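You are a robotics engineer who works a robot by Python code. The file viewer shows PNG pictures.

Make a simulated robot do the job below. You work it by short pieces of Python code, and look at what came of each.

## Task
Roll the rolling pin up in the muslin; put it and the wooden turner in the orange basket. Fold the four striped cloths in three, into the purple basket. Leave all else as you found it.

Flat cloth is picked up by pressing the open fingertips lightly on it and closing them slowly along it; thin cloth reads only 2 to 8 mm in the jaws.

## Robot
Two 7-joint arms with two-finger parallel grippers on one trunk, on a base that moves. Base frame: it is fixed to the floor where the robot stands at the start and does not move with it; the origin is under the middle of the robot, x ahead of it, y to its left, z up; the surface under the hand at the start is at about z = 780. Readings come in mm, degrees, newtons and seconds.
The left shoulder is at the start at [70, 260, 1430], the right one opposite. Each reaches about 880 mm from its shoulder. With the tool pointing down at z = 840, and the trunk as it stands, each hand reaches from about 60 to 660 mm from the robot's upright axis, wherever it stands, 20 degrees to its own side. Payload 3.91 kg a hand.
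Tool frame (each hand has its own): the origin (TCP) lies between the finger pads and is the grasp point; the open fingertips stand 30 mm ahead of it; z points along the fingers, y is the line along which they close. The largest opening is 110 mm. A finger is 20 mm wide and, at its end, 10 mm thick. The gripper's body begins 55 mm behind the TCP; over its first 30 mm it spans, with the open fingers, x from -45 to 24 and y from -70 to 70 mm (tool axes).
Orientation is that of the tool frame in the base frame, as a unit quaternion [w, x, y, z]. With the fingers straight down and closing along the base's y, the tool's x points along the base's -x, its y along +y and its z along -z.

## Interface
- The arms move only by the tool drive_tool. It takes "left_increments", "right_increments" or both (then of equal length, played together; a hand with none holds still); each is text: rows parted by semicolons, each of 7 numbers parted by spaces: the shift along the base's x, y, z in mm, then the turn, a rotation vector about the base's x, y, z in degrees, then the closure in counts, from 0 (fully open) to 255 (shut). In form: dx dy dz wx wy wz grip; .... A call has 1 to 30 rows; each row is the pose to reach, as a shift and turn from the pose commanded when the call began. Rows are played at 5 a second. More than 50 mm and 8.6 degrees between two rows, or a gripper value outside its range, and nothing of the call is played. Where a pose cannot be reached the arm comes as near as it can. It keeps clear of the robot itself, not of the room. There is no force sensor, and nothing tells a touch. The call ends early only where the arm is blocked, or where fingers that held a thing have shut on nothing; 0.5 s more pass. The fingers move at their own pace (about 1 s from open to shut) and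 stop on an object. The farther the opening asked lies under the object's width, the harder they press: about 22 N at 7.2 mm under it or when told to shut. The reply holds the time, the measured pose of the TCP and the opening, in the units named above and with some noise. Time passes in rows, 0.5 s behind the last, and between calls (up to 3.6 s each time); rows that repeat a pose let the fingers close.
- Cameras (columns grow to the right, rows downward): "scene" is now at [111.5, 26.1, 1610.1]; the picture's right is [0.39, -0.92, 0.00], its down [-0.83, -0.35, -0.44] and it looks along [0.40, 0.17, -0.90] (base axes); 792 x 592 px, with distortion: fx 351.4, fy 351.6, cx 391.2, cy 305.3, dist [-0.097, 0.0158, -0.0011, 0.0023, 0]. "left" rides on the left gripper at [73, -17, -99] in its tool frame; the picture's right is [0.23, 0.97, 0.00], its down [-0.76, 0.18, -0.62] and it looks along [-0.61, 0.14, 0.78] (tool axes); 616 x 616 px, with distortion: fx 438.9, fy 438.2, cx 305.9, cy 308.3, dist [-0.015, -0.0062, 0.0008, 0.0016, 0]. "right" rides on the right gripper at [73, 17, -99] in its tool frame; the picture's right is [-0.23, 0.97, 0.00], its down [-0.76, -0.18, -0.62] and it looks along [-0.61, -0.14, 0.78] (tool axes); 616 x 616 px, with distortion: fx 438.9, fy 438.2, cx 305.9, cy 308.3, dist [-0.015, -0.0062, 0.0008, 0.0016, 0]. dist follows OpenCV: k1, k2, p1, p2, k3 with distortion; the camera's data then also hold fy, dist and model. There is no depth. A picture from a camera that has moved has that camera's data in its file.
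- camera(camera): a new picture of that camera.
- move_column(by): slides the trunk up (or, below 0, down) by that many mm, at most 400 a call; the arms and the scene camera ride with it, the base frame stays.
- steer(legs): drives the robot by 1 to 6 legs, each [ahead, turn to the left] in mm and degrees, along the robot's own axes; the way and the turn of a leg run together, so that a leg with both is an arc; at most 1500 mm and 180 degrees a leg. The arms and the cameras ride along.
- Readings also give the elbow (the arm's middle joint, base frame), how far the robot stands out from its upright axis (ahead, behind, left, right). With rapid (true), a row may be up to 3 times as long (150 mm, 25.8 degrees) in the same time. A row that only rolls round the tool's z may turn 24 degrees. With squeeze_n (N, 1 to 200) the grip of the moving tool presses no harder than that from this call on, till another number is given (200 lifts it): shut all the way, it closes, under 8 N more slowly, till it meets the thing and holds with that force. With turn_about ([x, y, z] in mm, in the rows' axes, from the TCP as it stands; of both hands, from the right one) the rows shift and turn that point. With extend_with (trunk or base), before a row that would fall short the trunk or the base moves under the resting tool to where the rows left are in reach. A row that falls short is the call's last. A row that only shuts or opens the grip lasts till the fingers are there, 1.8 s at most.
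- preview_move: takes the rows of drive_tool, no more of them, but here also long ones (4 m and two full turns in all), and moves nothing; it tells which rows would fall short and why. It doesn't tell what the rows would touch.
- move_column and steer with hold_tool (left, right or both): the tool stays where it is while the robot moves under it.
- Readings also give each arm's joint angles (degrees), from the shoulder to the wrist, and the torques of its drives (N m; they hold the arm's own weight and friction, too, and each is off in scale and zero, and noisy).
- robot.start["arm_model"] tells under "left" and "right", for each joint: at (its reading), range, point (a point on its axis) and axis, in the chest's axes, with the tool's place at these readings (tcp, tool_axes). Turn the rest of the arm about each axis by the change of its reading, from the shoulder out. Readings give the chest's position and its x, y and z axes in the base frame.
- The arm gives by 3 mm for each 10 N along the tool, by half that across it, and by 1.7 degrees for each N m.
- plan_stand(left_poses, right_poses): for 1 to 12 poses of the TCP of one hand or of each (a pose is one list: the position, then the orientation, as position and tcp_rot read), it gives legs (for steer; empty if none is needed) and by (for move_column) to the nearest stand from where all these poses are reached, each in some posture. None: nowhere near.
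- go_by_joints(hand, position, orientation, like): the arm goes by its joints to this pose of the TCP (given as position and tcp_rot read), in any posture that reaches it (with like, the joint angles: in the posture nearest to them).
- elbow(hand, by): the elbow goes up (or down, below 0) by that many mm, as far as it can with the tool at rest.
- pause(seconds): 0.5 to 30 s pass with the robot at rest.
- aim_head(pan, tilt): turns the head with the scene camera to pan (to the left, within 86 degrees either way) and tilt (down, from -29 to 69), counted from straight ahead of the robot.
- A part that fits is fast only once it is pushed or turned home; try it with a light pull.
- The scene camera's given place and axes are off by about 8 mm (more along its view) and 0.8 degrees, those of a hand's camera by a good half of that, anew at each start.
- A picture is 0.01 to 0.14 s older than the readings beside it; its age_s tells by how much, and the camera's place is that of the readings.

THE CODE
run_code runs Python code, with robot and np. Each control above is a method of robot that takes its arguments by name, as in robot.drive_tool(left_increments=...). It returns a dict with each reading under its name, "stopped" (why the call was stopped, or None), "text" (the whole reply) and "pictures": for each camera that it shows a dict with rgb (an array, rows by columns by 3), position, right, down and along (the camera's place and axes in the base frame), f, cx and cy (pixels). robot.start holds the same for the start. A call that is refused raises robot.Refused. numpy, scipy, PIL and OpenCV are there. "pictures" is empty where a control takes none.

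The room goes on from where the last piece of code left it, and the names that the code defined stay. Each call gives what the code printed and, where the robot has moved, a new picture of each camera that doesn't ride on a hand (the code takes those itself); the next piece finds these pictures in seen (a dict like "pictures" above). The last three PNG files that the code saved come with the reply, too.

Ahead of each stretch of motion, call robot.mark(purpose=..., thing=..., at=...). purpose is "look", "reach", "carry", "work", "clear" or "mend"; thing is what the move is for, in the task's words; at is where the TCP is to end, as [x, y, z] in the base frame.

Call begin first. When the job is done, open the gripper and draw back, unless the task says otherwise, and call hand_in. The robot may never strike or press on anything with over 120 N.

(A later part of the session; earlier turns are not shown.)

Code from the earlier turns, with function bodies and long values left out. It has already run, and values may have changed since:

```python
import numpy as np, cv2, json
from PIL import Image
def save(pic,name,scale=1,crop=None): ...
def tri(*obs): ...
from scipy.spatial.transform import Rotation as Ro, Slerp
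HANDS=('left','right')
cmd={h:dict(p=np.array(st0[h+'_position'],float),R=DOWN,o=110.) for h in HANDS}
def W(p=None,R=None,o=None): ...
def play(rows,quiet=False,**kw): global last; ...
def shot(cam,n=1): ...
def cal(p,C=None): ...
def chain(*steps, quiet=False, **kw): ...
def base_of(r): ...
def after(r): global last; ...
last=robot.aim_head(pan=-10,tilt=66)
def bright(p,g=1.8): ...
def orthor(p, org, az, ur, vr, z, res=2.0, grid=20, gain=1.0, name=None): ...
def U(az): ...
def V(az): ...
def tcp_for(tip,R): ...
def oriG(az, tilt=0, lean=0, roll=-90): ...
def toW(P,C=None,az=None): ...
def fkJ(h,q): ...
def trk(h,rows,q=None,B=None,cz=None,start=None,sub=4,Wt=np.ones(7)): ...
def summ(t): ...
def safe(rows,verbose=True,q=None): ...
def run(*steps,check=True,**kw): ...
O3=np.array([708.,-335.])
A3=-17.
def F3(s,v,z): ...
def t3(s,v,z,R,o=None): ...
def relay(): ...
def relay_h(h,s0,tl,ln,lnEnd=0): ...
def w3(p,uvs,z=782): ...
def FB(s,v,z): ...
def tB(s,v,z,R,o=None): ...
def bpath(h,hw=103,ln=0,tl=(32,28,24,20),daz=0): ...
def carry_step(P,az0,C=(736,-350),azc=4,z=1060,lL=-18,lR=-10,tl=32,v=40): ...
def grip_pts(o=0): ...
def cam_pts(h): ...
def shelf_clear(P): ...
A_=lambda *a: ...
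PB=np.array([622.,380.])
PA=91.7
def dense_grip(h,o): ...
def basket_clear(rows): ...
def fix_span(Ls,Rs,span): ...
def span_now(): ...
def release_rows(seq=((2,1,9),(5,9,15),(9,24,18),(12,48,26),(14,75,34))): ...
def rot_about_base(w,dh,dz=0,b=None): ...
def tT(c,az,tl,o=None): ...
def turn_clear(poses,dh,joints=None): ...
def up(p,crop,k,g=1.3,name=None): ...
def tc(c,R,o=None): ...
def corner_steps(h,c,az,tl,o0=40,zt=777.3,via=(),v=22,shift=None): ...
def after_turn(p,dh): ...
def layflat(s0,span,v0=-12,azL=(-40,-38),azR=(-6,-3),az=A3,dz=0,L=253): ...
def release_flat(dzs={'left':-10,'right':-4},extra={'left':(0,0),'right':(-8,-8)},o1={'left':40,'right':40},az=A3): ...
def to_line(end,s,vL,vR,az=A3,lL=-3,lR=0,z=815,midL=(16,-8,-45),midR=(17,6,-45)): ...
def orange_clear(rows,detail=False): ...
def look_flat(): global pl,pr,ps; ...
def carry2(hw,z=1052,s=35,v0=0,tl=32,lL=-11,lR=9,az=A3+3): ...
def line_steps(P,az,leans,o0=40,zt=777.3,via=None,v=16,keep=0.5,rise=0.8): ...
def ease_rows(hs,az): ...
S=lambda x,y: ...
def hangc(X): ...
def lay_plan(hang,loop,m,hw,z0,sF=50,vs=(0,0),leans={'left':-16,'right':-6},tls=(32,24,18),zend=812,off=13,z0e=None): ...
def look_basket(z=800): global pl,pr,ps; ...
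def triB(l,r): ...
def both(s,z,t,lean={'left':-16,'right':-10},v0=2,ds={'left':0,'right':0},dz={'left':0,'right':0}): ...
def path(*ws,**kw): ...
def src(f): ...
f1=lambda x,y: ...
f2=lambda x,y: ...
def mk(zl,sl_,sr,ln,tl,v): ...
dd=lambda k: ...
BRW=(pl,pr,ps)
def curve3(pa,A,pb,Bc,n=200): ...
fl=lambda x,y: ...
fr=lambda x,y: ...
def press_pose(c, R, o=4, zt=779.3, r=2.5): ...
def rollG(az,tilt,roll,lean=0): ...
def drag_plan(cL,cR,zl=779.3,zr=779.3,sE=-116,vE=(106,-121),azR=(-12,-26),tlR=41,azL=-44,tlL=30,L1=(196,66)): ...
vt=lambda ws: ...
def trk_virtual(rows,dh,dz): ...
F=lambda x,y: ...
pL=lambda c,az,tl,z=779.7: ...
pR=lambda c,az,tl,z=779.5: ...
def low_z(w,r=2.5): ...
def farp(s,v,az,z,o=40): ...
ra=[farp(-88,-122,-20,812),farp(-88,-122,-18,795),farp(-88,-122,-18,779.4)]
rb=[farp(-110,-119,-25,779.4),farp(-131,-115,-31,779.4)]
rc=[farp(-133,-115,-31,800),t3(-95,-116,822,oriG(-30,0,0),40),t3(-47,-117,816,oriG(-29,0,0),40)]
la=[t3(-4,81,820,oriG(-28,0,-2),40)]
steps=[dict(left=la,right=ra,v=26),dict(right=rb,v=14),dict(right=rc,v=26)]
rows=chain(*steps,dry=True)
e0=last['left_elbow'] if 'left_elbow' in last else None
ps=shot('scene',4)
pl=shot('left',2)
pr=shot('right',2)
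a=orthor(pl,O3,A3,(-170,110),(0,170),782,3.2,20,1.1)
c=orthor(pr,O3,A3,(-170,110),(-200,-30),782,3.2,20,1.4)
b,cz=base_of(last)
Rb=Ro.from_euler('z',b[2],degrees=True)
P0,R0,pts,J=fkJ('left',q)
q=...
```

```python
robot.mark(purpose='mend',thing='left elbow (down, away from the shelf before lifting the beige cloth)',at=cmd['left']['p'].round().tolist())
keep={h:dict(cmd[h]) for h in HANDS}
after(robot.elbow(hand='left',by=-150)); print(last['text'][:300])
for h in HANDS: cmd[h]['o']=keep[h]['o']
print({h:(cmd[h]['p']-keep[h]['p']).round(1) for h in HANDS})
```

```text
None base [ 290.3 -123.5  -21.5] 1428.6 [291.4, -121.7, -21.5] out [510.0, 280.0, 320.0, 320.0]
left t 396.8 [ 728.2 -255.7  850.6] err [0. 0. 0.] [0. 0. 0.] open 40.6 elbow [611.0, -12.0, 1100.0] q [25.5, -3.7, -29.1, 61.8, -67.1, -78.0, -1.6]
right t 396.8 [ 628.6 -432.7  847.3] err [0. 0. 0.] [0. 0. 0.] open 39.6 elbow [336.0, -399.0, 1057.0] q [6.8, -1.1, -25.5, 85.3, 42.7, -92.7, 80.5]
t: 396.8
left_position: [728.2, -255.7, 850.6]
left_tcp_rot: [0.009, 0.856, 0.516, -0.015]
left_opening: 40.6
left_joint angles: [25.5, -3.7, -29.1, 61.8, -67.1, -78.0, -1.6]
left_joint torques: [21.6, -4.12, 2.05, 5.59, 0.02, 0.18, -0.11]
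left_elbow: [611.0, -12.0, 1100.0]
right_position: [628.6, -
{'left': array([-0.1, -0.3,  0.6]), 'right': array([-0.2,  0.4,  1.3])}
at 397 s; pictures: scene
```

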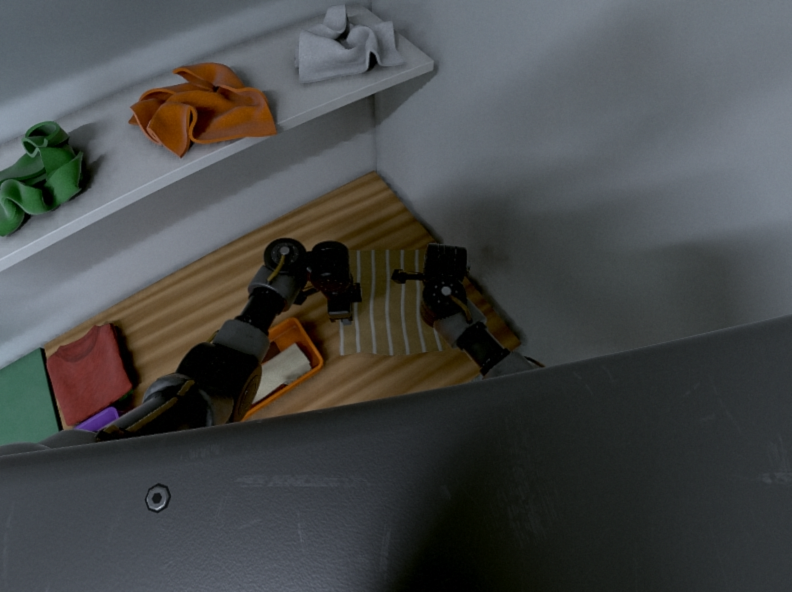

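```python
cmd['right']=keep['right']
P3={'left':F3(-2.5,83,0),'right':F3(-47,-117,0)}; azp=-29.3
sl=line_steps(P3,azp,{'left':-2,'right':0},o0=40)
robot.mark(purpose='work',thing='beige striped cloth (pinch the one-third line)',at=sl[0]['left'][-1]['p'].round().tolist())
run(*sl)
play(ease_rows(HANDS,azp))
pr=shot('right',2); pl=shot('left',2); ps=shot('scene',3)
Image.fromarray(np.hstack([bright(pl,1.1),bright(pr,1.4)])).save('c.png'); print(span_now())
orthor(ps,O3,A3,(-200,260),(-220,230),782,2,50,1.9,'a.png')
```

```text
12 rows: every row is in reach
left err 0 elbow ymin -20 xmax 635 z 1101..1117 j6min -76 qend [31, -3, -40, 49, -51, -65, -12] elend [635, -20, 1117] wall 332 shelf 185
right err 0 elbow ymin -393 xmax 361 z 1057..1063 j6min -91 qend [9, -7, -15, 74, 37, -82, 77] elend [361, -372, 1063] wall 150 shelf 293
left t 399.5 [ 746.  -263.3  811.7] err [-0.5 -0.3  3.3] [ 0.1 -0.2 -0.1] open 2.3 elbow [636.0, -20.0, 1117.0] q [30.7, -2.6, -40.4, 49.3, -51.6, -65.3, -11.7]
right t 399.5 [ 644.2 -441.1  811.1] err [-0.8  1.1  3. ] [-0.3 -0.   0.2] open 6.2 elbow [361.0, -374.0, 1063.0] q [8.8, -6.8, -15.8, 74.2, 37.6, -83.1, 76.9]
left t 400.6 [ 753.5 -266.8  813.6] err [ 0.   0.2 -0.4] [-0.1 -0.1 -0. ] open 2.3 elbow [640.0, -24.0, 1120.0] q [31.7, -3.0, -40.1, 47.9, -51.4, -64.9, -12.3]
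right t 400.6 [ 652.2 -446.   815.3] err [0.2 0.1 1.3] [-0.1 -0.1 -0.3] open 2.3 elbow [367.0, -377.0, 1064.0] q [9.9, -6.7, -15.7, 73.7, 37.8, -83.7, 77.1]
205.0653210555424
at 401 s; pictures: scene, c.png, a.png
```

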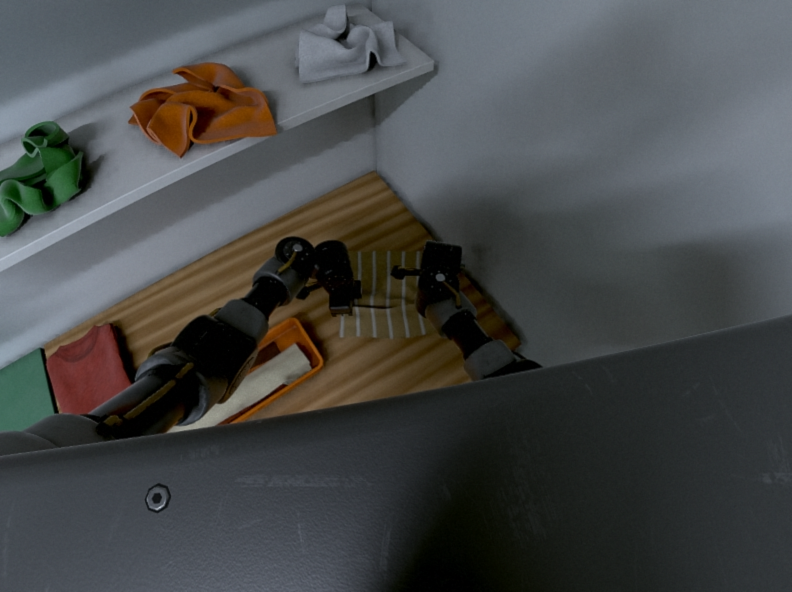

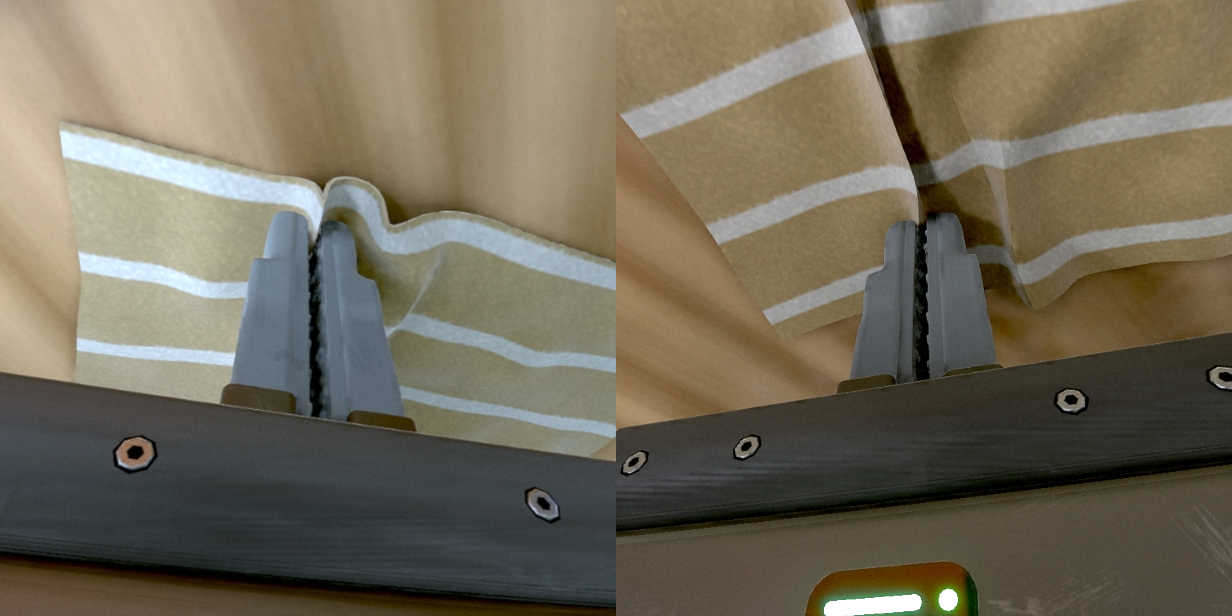

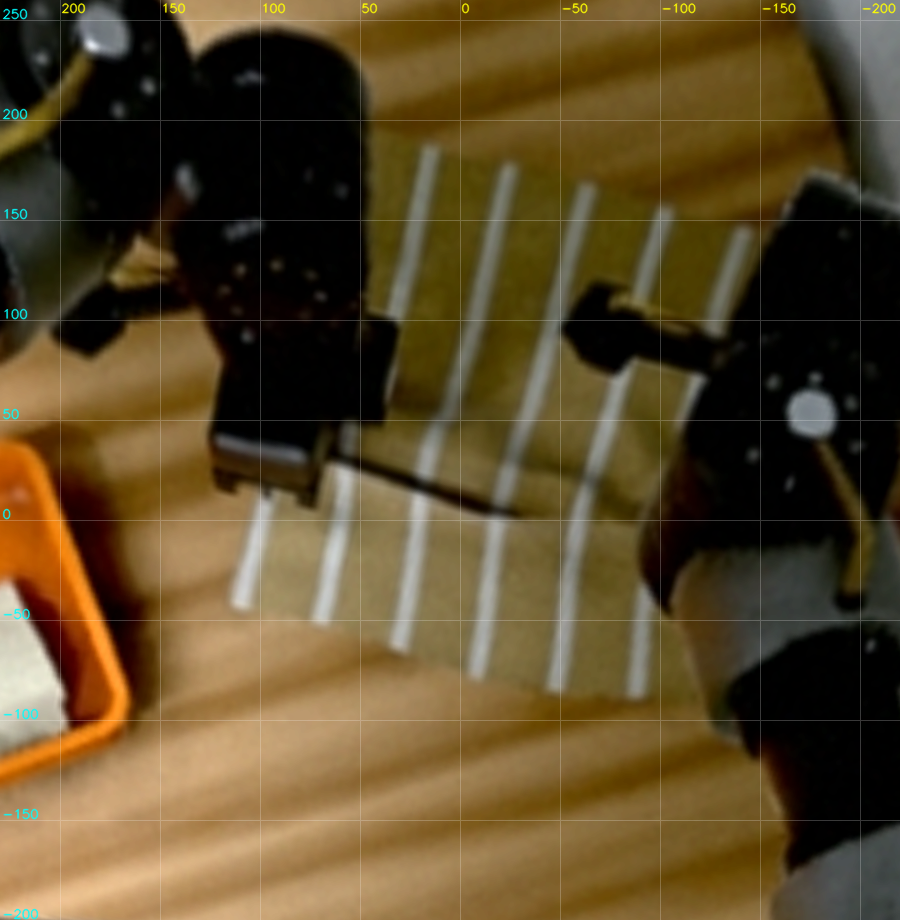

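```python
def carry3(hw,az0,z=1052,s=35,v0=0,tl=32,lL=-11,lR=9,az=A3+3.8):
    out={}
    t0={h:cmd[h]['p']+cmd[h]['R'].apply([0,0,30]) for h in HANDS}; m0=(t0['left']+t0['right'])/2; hw0=np.linalg.norm((t0['left']-t0['right'])[:2])/2
    m1=F3(s,v0+6,0)
    for h,sg,ln in (('left',1,lL),('right',-1,lR)):
        ws=[]
        for f,zz,t in ((0.03,800,1),(0.5,915,tl*0.55),(1,z,tl)):
            a_=az0+(az-az0)*f; c=m0+(m1-m0)*f+V(a_)*sg*(hw0+(hw-hw0)*f); c[2]=zz; ws.append(tc(c,oriG(a_,t,ln*t/tl)))
        out[h]=ws
    return dict(v=38,**out)
cs=carry3(102,-29.5)
rows=chain(cs,dry=True); print(safe(rows),orange_clear(rows), turn_clear({h:rows[h][-1] for h in HANDS},86))
print([round(np.linalg.norm(l['p']+l['R'].apply([0,0,25])-r['p']-r['R'].apply([0,0,25])),1) for l,r in zip(rows['left'],rows['right'])])
```

```text
9 rows: every row is in reach
left err 0 elbow ymin -67 xmax 637 z 1074..1118 j6min -104 qend [8, -22, 1, 120, -73, -104, -20] elend [472, -66, 1084] wall 326 shelf 150
right err 0 elbow ymin -429 xmax 362 z 1056..1063 j6min -100 qend [12, 2, -25, 121, 38, -100, 69] elend [357, -429, 1063] wall 147 shelf 258
True {'left': 83.5, 'right': 228.4} 53
[np.float64(204.9), np.float64(203.7), np.float64(204.3), np.float64(205.3), np.float64(205.5), np.float64(205.7), np.float64(205.8), np.float64(205.8), np.float64(205.7)]
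at 401 s; pictures: scene
```

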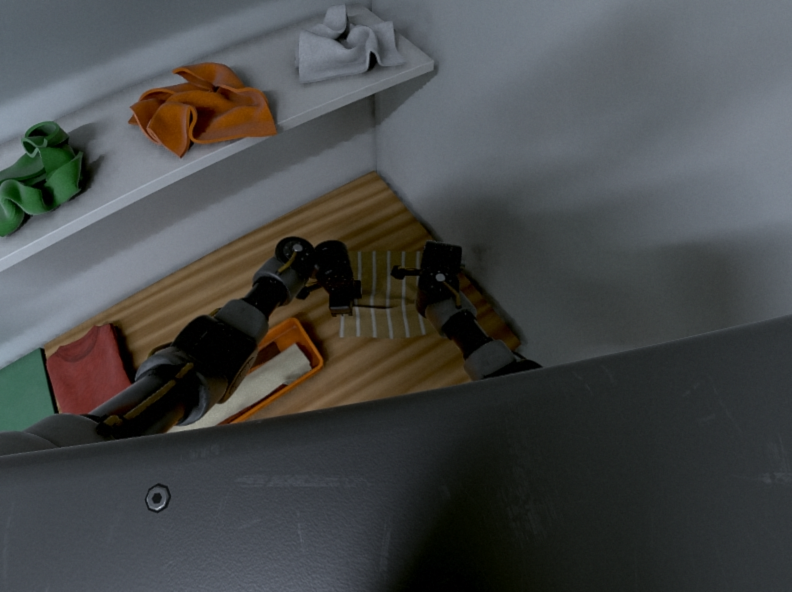

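```python
def carry4(hw,az0,mid=(0.5,0.55,0.55),z=1052,s=35,v0=6,tl=32,lL=-11,lR=9,az=A3+3.8,l0=-2):
    out={}
    t0={h:cmd[h]['p']+cmd[h]['R'].apply([0,0,30]) for h in HANDS}; m0=(t0['left']+t0['right'])/2; hw0=np.linalg.norm((t0['left']-t0['right'])[:2])/2
    m1=F3(s,v0,0)
    for h,sg,ln in (('left',1,lL),('right',-1,lR)):
        ws=[]
        for f,zz,ft,fl_ in ((0.03,800,0.05,0.15),(mid[0],915,mid[1],mid[2]),(1,z,1,1)):
            a_=az0+(az-az0)*f; c=m0+(m1-m0)*f+V(a_)*sg*(hw0+(hw-hw0)*f); c[2]=zz; ws.append(tc(c,oriG(a_,tl*ft,ln*fl_)))
        out[h]=ws
    fix=[(l,r) for l,r in zip(out['left'],out['right'])]
    return dict(v=38,**out)
for kw in (dict(),dict(mid=(0.5,0.75,0.8)),dict(mid=(0.5,0.75,0.9),lL=-14),dict(mid=(0.7,0.75,0.9),lL=-14,v0=20),dict(mid=(0.7,0.7,0.9),lL=-13,v0=30)):
    c_=carry4(102,-29.5,**kw); rows=chain(c_,dry=True); t=trk('left',rows['left']); print(kw,[(int(x['q'][1]),int(x['q'][4]),int(x['q'][5])) for x in t]); print('   ',safe(rows,False),turn_clear({h:rows[h][-1] for h in HANDS},86),summ(trk('right',rows['right'])))
```

```text
9 rows: every row is in reach
{} [(-2, -54, -68), (0, -61, -74), (0, -67, -79), (-2, -74, -85), (-8, -81, -93), (-14, -82, -98), (-19, -81, -101), (-21, -76, -103), (-21, -73, -103)]
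    True 53 err 0 elbow ymin -428 xmax 360 z 1056..1063 j6min -100 qend [12, 2, -25, 121, 38, -100, 69] elend [357, -428, 1063]
9 rows: every row is in reach
{'mid': (0.5, 0.75, 0.8)} [(-2, -54, -68), (0, -59, -72), (3, -60, -75), (6, -59, -76), (6, -62, -80), (-2, -71, -89), (-11, -72, -96), (-17, -70, -101), (-19, -69, -103)]
    True 53 err 0 elbow ymin -417 xmax 359 z 1053..1062 j6min -99 qend [11, 0, -22, 121, 33, -99, 71] elend [356, -417, 1062]
9 rows: every row is in reach
{'mid': (0.5, 0.75, 0.9), 'lL': -14} [(-2, -55, -68), (1, -59, -71), (4, -61, -72), (7, -59, -72), (8, -61, -75), (-2, -79, -84), (-16, -82, -94), (-21, -72, -98), (-21, -67, -99)]
    True 53 err 0 elbow ymin -414 xmax 359 z 1054..1062 j6min -99 qend [10, 0, -21, 121, 32, -99, 71] elend [355, -414, 1062]
9 rows: every row is in reach
{'mid': (0.7, 0.75, 0.9), 'lL': -14, 'v0': 20} [(-1, -55, -68), (1, -59, -71), (4, -61, -73), (8, -59, -73), (9, -60, -75), (-1, -78, -84), (-16, -80, -93), (-21, -68, -97), (-21, -62, -98)]
    True 58 err 0 elbow ymin -419 xmax 359 z 1056..1062 j6min -99 qend [11, 0, -25, 121, 31, -99, 75] elend [357, -419, 1062]
9 rows: every row is in reach
{'mid': (0.7, 0.7, 0.9), 'lL': -13, 'v0': 30} [(-2, -55, -68), (1, -60, -72), (4, -63, -74), (6, -65, -75), (5, -70, -78), (-8, -82, -89), (-19, -81, -95), (-21, -66, -98), (-21, -61, -99)]
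    True 61 err 0 elbow ymin -427 xmax 360 z 1056..1064 j6min -99 qend [12, 2, -28, 121, 33, -99, 77] elend [360, -427, 1064]
at 401 s; pictures: scene
```

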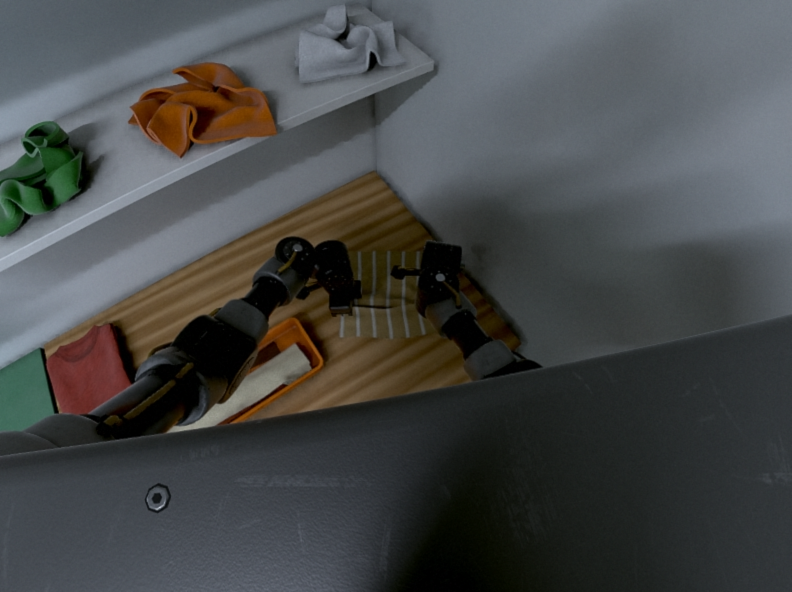

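```python
cs=carry4(101.8,-29.5,mid=(0.5,0.78,0.7))
rows=chain(cs,dry=True); print([(int(x['q'][1]),int(x['q'][4]),int(x['q'][5])) for x in trk('left',rows['left'])])
sp=[round(float(np.linalg.norm(l['p']+l['R'].apply([0,0,25])-r['p']-r['R'].apply([0,0,25]))),1) for l,r in zip(rows['left'],rows['right'])]; print(sp); assert max(sp)<207
robot.mark(purpose='carry',thing='beige striped cloth (to the purple basket)',at=[622,380,1060])
run(cs)
assert min(last['left_opening'],last['right_opening'])>1
pl0=shot('left'); pr0=shot('right'); Image.fromarray(np.hstack([bright(pl0,1.1),bright(pr0,1.4)])).save('c.png')
```

```text
9 rows: every row is in reach
[(-2, -54, -68), (1, -58, -73), (3, -59, -75), (7, -56, -77), (7, -58, -80), (0, -66, -88), (-8, -67, -95), (-15, -65, -100), (-17, -64, -102)]
[205.1, 205.1, 205.3, 205.5, 205.6, 205.7, 205.7, 205.5, 205.3]
9 rows: every row is in reach
left err 0 elbow ymin -44 xmax 636 z 1065..1115 j6min -103 qend [7, -18, -5, 121, -65, -103, -22] elend [480, -44, 1076] wall 331 shelf 168
right err 0 elbow ymin -420 xmax 359 z 1052..1062 j6min -99 qend [11, 1, -23, 121, 34, -99, 71] elend [356, -420, 1062] wall 145 shelf 265
left t 403.6 [ 753.  -230.7 1077.1] err [0.4 0.5 0.1] [ 0.1 -0.1 -0.2] open 2.3 elbow [534.0, 41.0, 1061.0] q [10.5, -0.7, -26.5, 121.9, -26.2, -100.1, -33.2]
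right t 403.6 [ 703.8 -439.6 1078.1] err [ 0.2 -0.   1. ] [-0.1  0.1 -0.4] open 2.2 elbow [356.0, -418.0, 1061.0] q [10.6, 0.3, -22.1, 121.6, 31.8, -99.5, 72.5]
at 404 s; pictures: scene, c.png
```

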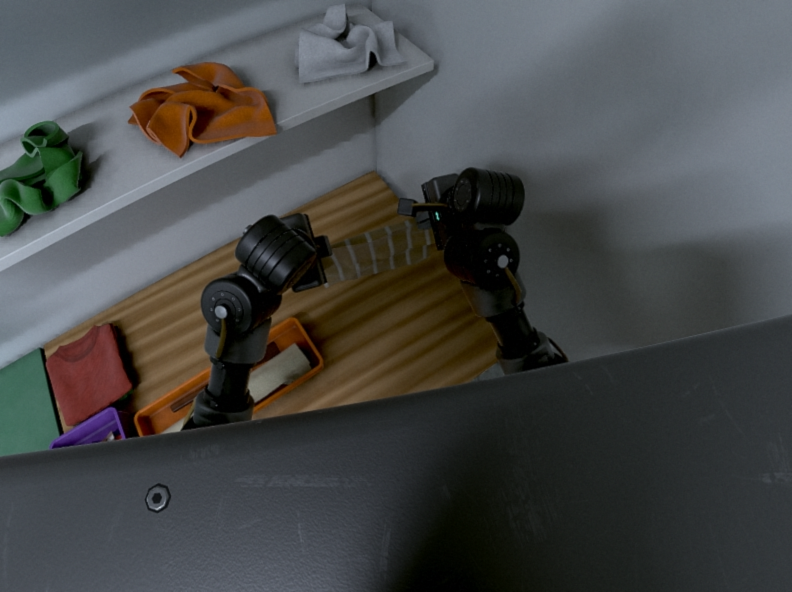

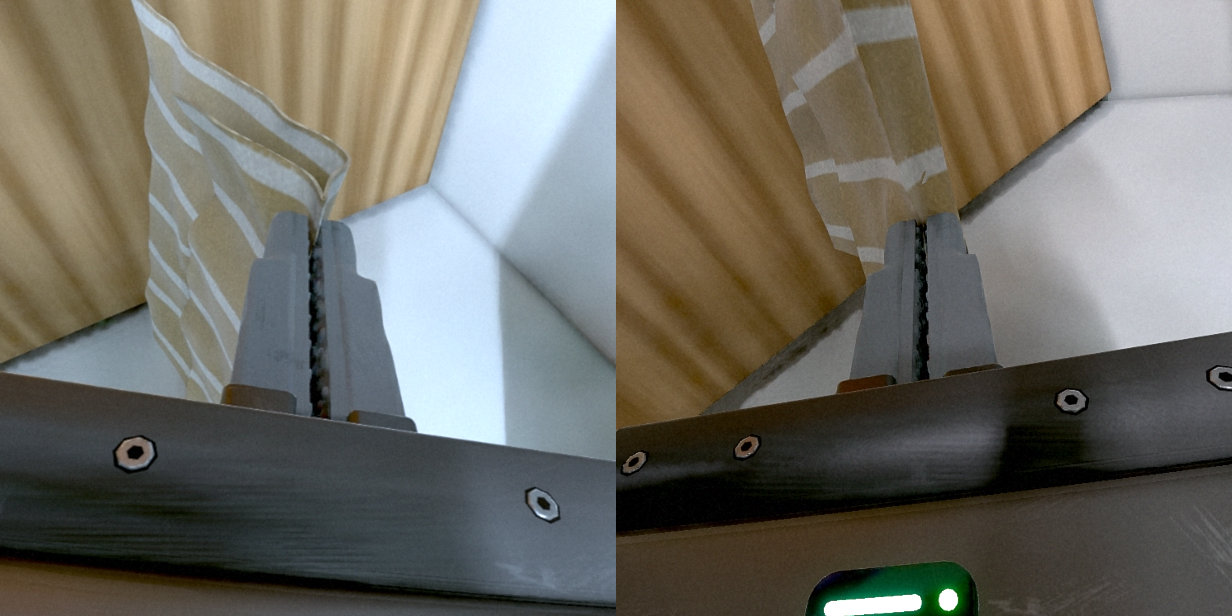

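```python
tc_=turn_clear({h:cmd[h] for h in HANDS},88); print(tc_); assert tc_>25
robot.mark(purpose='carry',thing='beige striped cloth (to the purple basket)',at=[622,380,1060])
after(robot.steer(legs=[[0,86.3]]))
```

```text
53
None base [ 291.3 -123.6   64.6] 1427.9 [291.0, -126.1, 64.8] out [530.0, 280.0, 320.0, 320.0]
left t 408.4 [ 430.   329.8 1077. ] err [0. 0. 0.] [0. 0. 0.] open 2.3 elbow [143.0, 132.0, 1062.0] q [10.8, -0.4, -27.0, 121.8, -26.4, -100.3, -32.0]
right t 408.4 [ 634.6  266.3 1078.2] err [0. 0. 0.] [0. 0. 0.] open 2.1 elbow [586.0, -79.0, 1061.0] q [10.5, -0.2, -21.5, 121.6, 31.9, -99.7, 71.3]
at 409 s; pictures: scene
```

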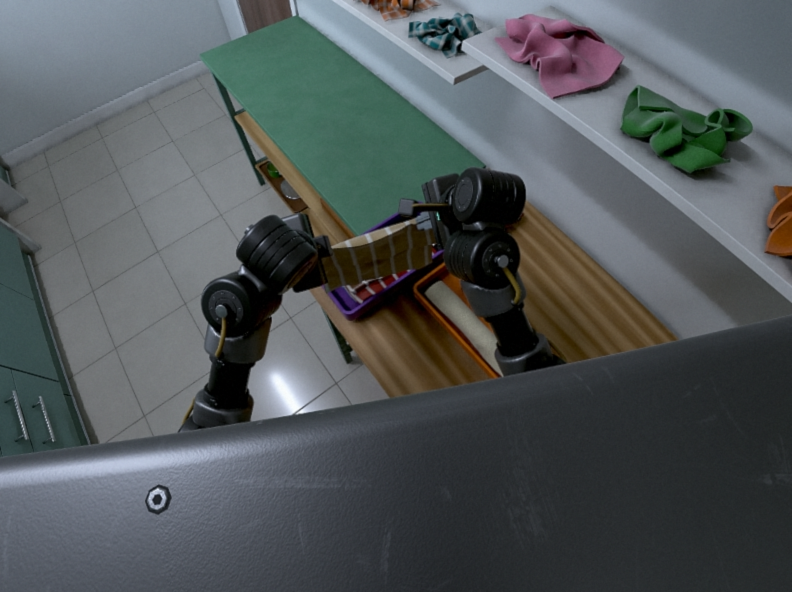

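```python
pl=shot('left',2); pr=shot('right',2); ps=shot('scene',3)
save(bright(pl,1.0),'a.png',2.4,(100,0,380,420)); save(bright(pr,1.2),'b.png',3,(80,0,340,320))
print({h:toW((cmd[h]['p']+cmd[h]['R'].apply([0,0,30]))[None],PB,PA).round(1).tolist() for h in HANDS}, span_now())
```

```text
{'left': [[-31.5, 183.1, 1052.0]], 'right': [[-97.6, -9.8, 1053.1]]} 205.6410221561171
at 410 s; pictures: a.png, b.png
```

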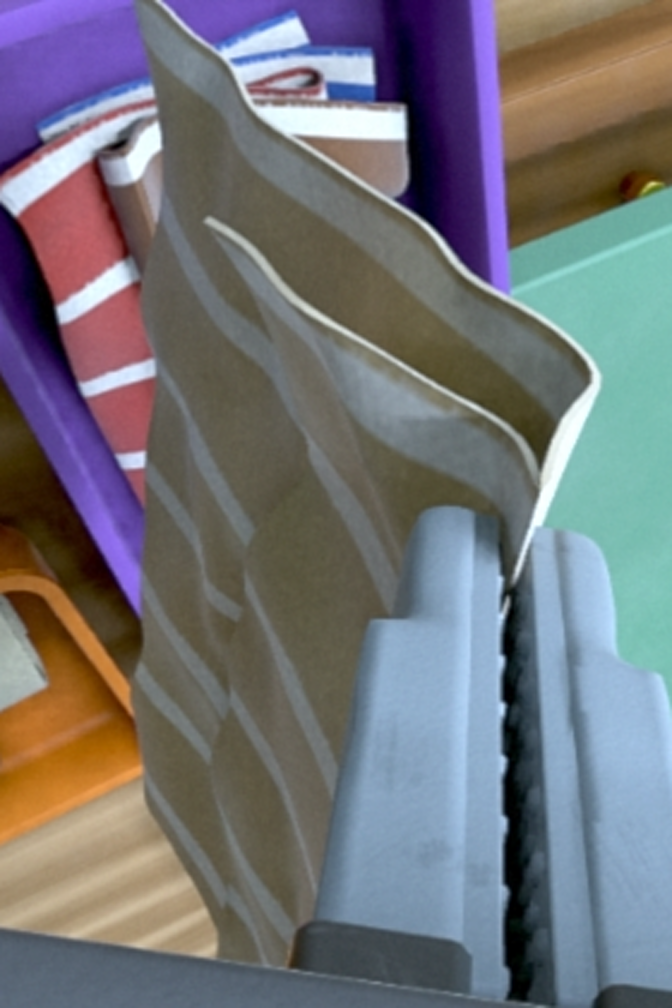

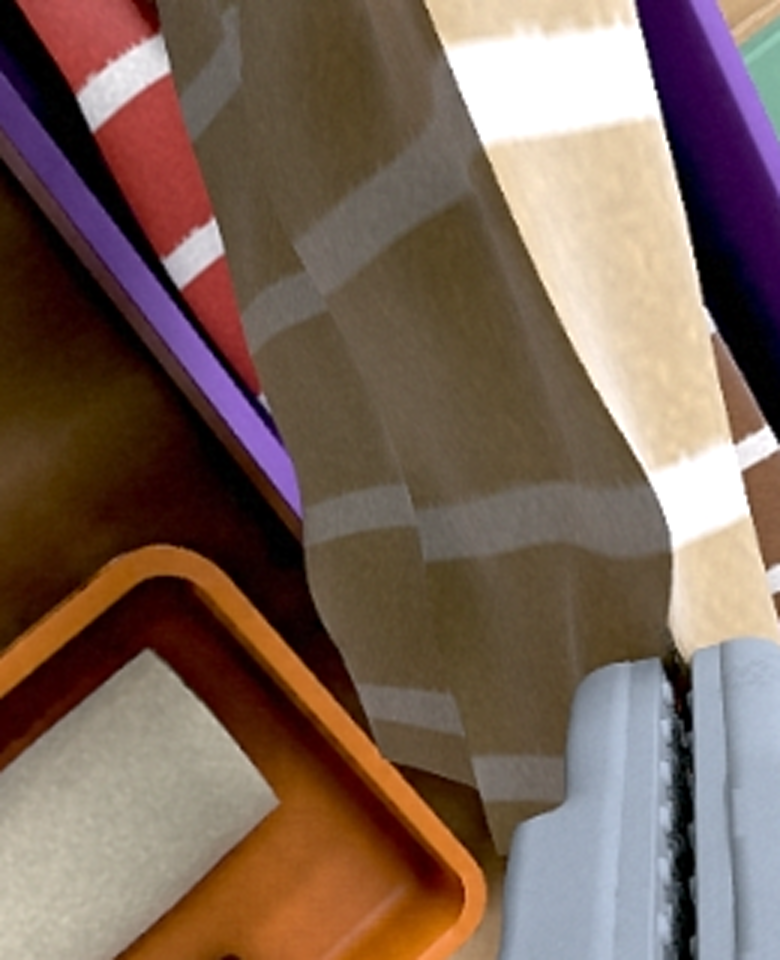

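```python
fl=lambda x,y:(x/2.4+100-0.3,y/2.4-0.3); fr=lambda x,y:(x/3+80-0.33,y/3-0.33)
for nm,a_,b in (('bottom 7th',(146,785),(364,700)),('bottom 6th',(136,672),(304,525)),('bottom 5th',(143,578),(248,335)),('bottom 4th',(149,470),(188,118)),('flap 6th',(228,892),(420,535)),('flap 5th',(214,795),(310,268))):
    X,e=tri((cal(pl),fl(*a_)),(cal(pr),fr(*b))); P=toW(X[None],PB,PA)[0]; sline=-97.6+(P[1]+9.8)*66.1/192.9; print(nm,P.round(1),e,'below tips',round(1052.5-X[2]),'off line',round(P[0]-sline))
# stack heights from the earlier pair
pl_,pr_,_=BRW
```

```text
bottom 7th [-109.2  -34.2  901.6] [0.3, 0.3] below tips 151 off line -3
bottom 6th [-93.   -2.7 878.7] [0.7, 0.7] below tips 174 off line 2
bottom 5th [-76.6  33.1 874.4] [0.0, 0.0] below tips 178 off line 6
bottom 4th [-60.   70.2 871.9] [0.0, 0.0] below tips 181 off line 10
flap 6th [-94.5   6.2 978.2] [0.2, 0.2] below tips 74 off line -2
flap 5th [-83.4  44.1 970.3] [0.7, 0.7] below tips 82 off line -4
at 410 s; pictures: none, as the robot has not moved
```

```python
pl=shot('left',2); pr=shot('right',2); ps=shot('scene',5)
save(bright(pl,1.5),'a.png',4.5,(130,180,280,410)); save(bright(pr,2.0),'b.png',5,(130,80,310,300)); save(bright(ps,2.2),'c.png',7,(315,205,455,315))
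```

```text
at 410 s; pictures: a.png, b.png, c.png
```

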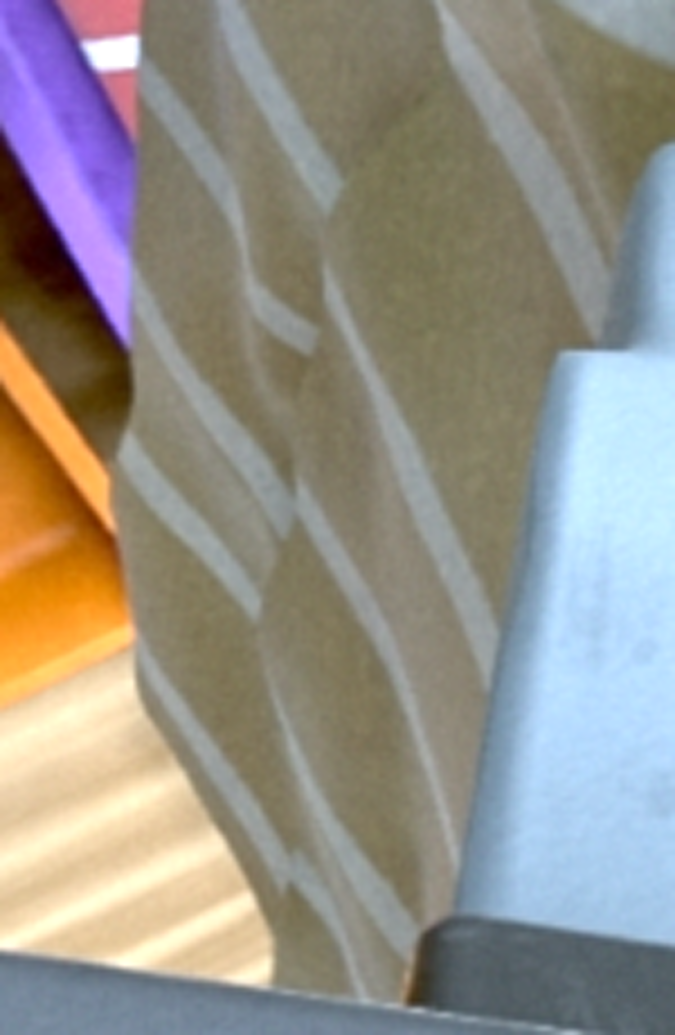

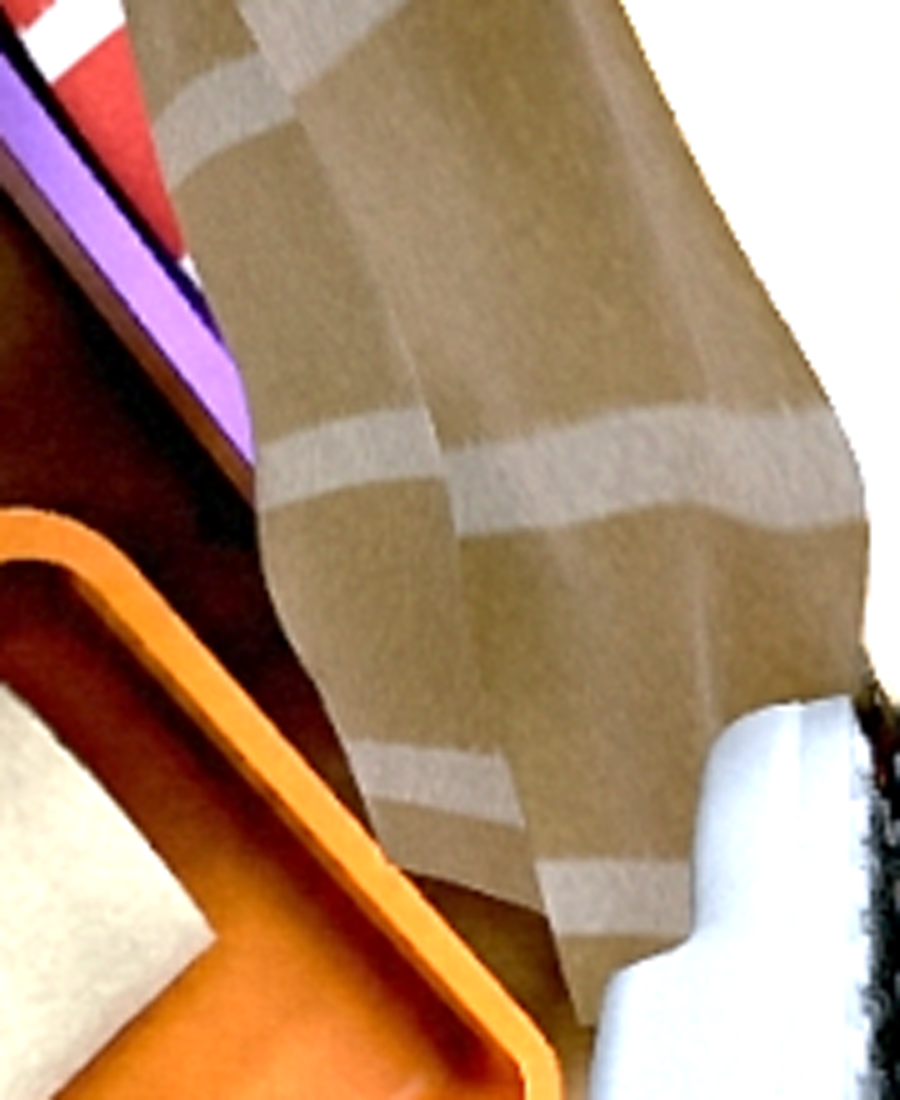

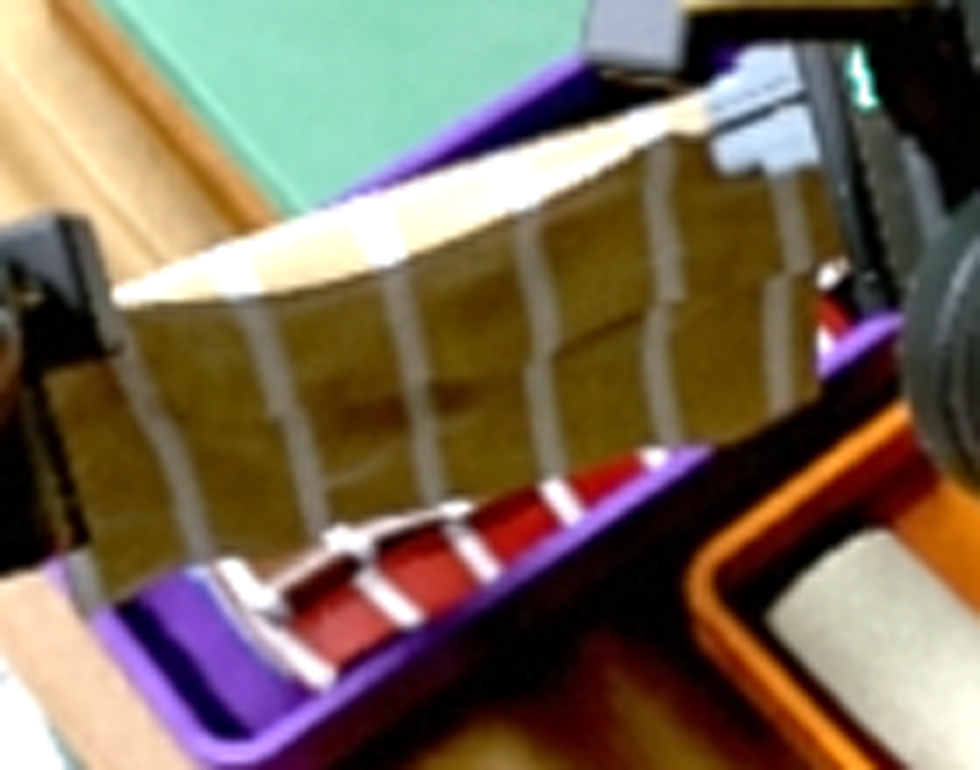

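```python
fl=lambda x,y:(x/4.5+130-0.39,y/4.5+180-0.39); fr=lambda x,y:(x/5+130-0.4,y/5+80-0.4); fs=lambda x,y:(x/7+315-0.43,y/7+205-0.43)
for nm,a_,b,c in (('bottom 7th',(137,645),(358,768),(783,408)),('bottom R corner',(139,700),(392,868),(821,394)),('bottom 6th',(124,447),(257,480),(672,446)),('bottom 5th',(134,283),(160,158),(552,480)),('flap 7th',(296,860),(545,897),(797,272)),('flap 6th',(262,640),(452,492),(670,300))):
    X,e=tri((cal(pl),fl(*a_)),(cal(pr),fr(*b)),(cal(ps),fs(*c))); X2,e2=tri((cal(pl),fl(*a_)),(cal(pr),fr(*b))); print(nm,toW(X[None],PB,PA)[0].round(1),e,toW(X2[None],PB,PA)[0].round(1),e2)
save(bright(pr,0.8),'a.png',2.6,(150,0,420,330)); save(bright(pl,0.9),'b.png',3,(130,0,380,260))
```

```text
bottom 7th [-108.7  -36.3  895.8] [0.3, 0.6, 0.6] [-108.5  -36.2  896.2] [0.3, 0.3]
bottom R corner [-114.   -48.2  899.6] [0.2, 0.7, 0.7] [-113.8  -48.6  899.6] [0.4, 0.4]
bottom 6th [-92.3  -3.5 878.5] [1.1, 0.4, 1.4] [-92.7  -3.7 877.3] [0.3, 0.3]
bottom 5th [-77.   34.5 877.6] [0.1, 1.0, 1.1] [-77.2  33.6 876.8] [0.1, 0.1]
flap 7th [-101.   -44.   951.6] [2.5, 5.8, 4.0] [-102.6  -45.9  948.2] [3.9, 3.9]
flap 6th [-81.3  -7.9 933.9] [6.6, 3.5, 9.9] [-84.1  -6.9 928.5] [1.1, 1.1]
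at 410 s; pictures: a.png, b.png
```

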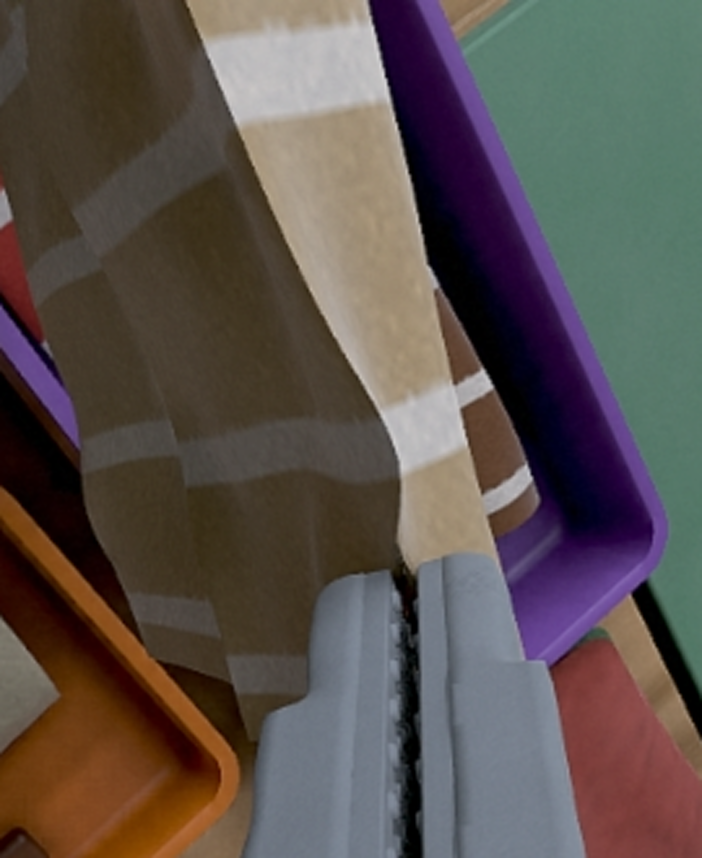

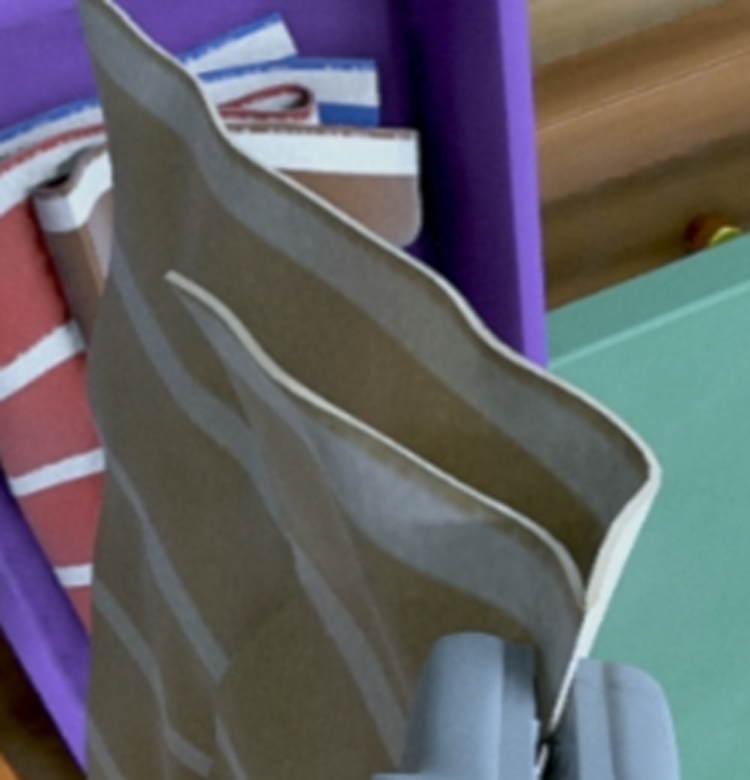

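```python
SP=span_now()-0.5
w0={'left':tB(-40,125,1043,oriG(PA-6,32,-15.5)),'right':tB(-60,-74,1043,oriG(PA-6,33,-5))}
dz_={'left':1,'right':-5}
ws=[w0,both(-57,1008,32,v0=5),both(-54,985,32,v0=5,dz=dz_),both(-30,968,30,v0=5,dz=dz_),both(14,936,27,v0=5,dz={'left':0,'right':-2}),both(57,906,26,v0=5)]
fix_span([w['left'] for w in ws],[w['right'] for w in ws],SP)
sts=(path(*ws[:2],v=26),path(*ws[2:],v=18))
rows=chain(*sts,dry=True); print(basket_clear(rows),orange_clear(rows))
robot.mark(purpose='work',thing='beige striped cloth (lay the bottom third in the purple basket)',at=ws[-1]['left']['p'].round().tolist())
run(*sts)
look_basket(812)
```

```text
17 rows: every row is in reach
{'left': np.float64(69.1), 'right': np.float64(70.2)} {'left': 157.6, 'right': 125.1}
17 rows: every row is in reach
left err 0 elbow ymin 143 xmax 167 z 1064..1123 j6min -100 qend [33, 7, -53, 77, -26, -69, 11] elend [160, 264, 1123] wall 751 shelf 406
right err 0 elbow ymin -71 xmax 603 z 1063..1125 j6min -99 qend [30, -11, -5, 60, 19, -63, 54] elend [578, 55, 1125] wall 523 shelf 179
left t 413.6 [505.  420.5 932. ] err [-0.2 -0.4  0.1] [ 0.2 -0.1 -0.1] open 2.3 elbow [159.0, 264.0, 1122.0] q [33.3, 7.5, -52.8, 77.3, -25.1, -68.8, 10.9]
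right t 413.6 [711.9 426.2 932.7] err [-0.9 -0.6  0.1] [ 0.1 -0.3 -0. ] open 2.1 elbow [576.0, 55.0, 1124.0] q [30.3, -11.6, -4.7, 60.7, 20.2, -62.5, 53.1]
at 414 s; pictures: scene, b.png, c.png, a.png
```

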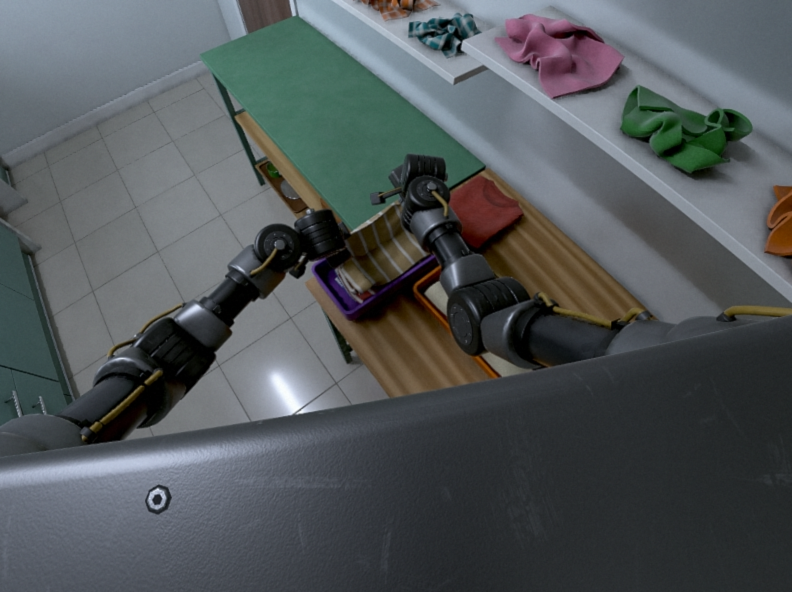

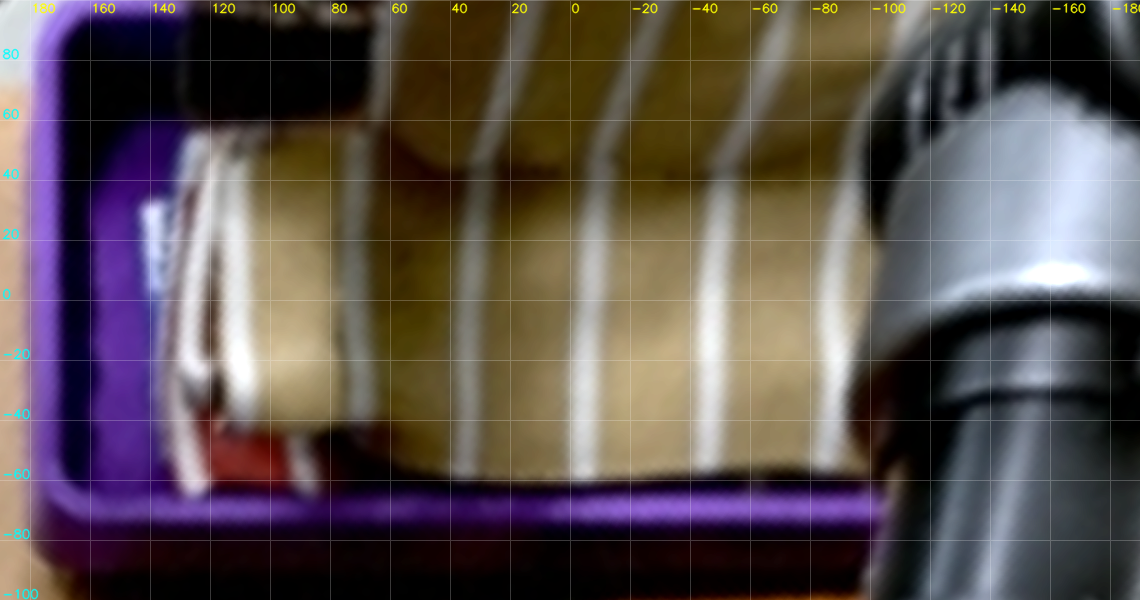

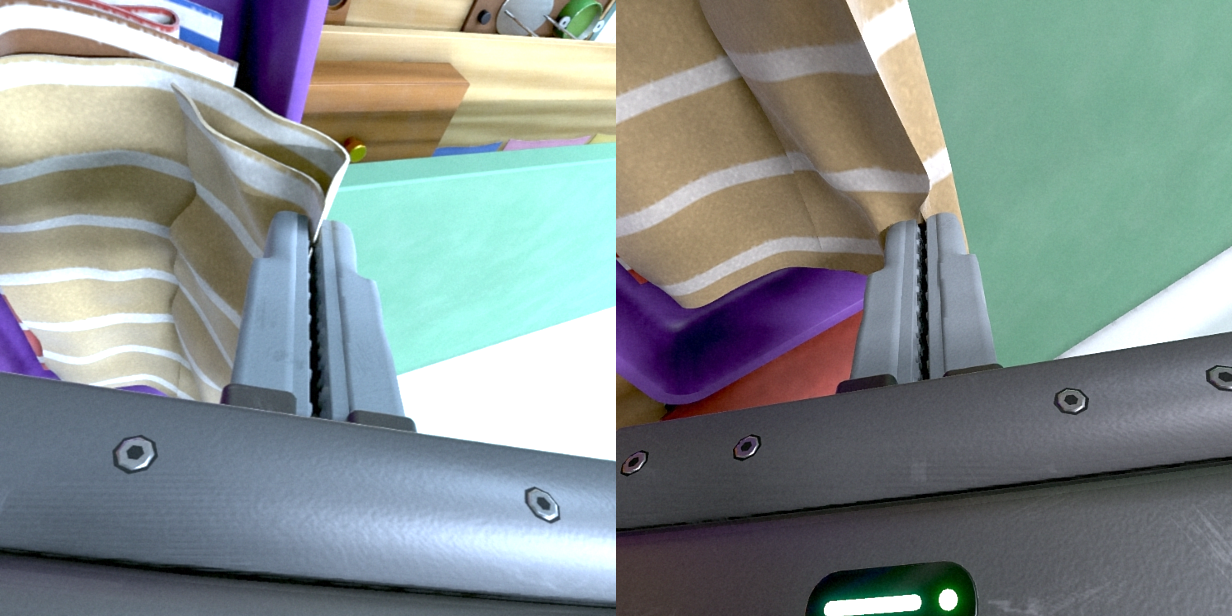

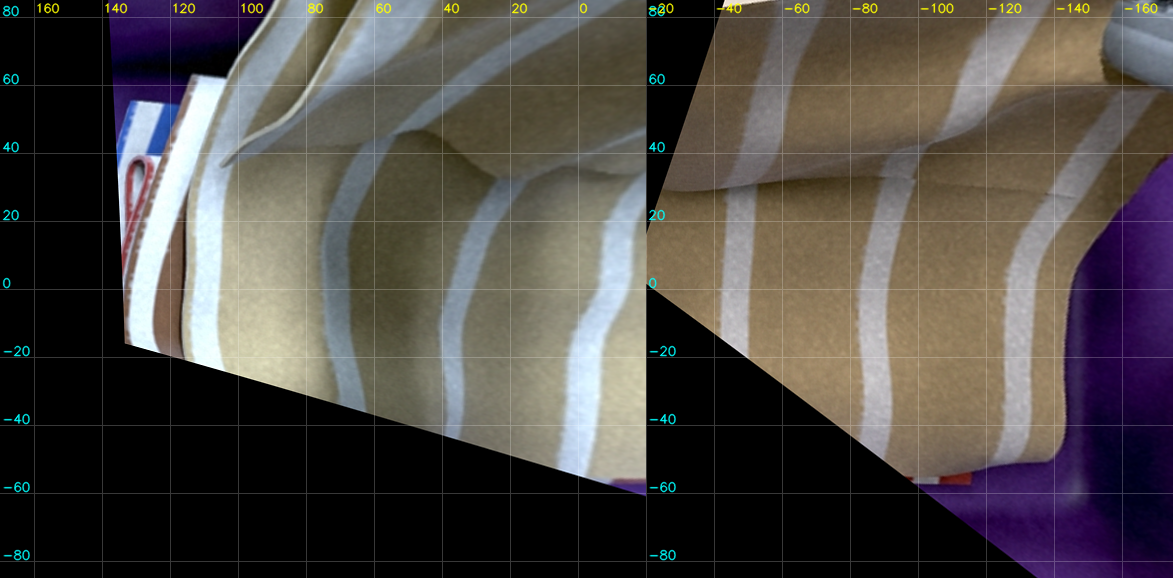

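```python
ps=shot('scene',8); save(bright(ps,2.0),'a.png',10,(325,235,425,315))
for nm,a_,b in (('flap 5th',(174,317),(128,72)),('flap 6th',(183,359),(174,160)),('edge 6th',(45,351),(10,225)),):
    X,e=tri((cal(pl),a_),(cal(pr),b)); print(nm,toW(X[None],PB,PA).round(1),e)
save(bright(pl,1.0),'b.png',3,(0,40,300,410)); save(bright(pr,1.2),'c.png',3,(0,0,330,330))
```

```text
flap 5th [[ 31.3 -48.7 823.5]] [0.6, 0.6]
flap 6th [[ 31.9 -80.3 839.5]] [0.4, 0.4]
edge 6th [[-50.9 -92.2 800.8]] [3.9, 3.9]
at 414 s; pictures: a.png, b.png, c.png
```

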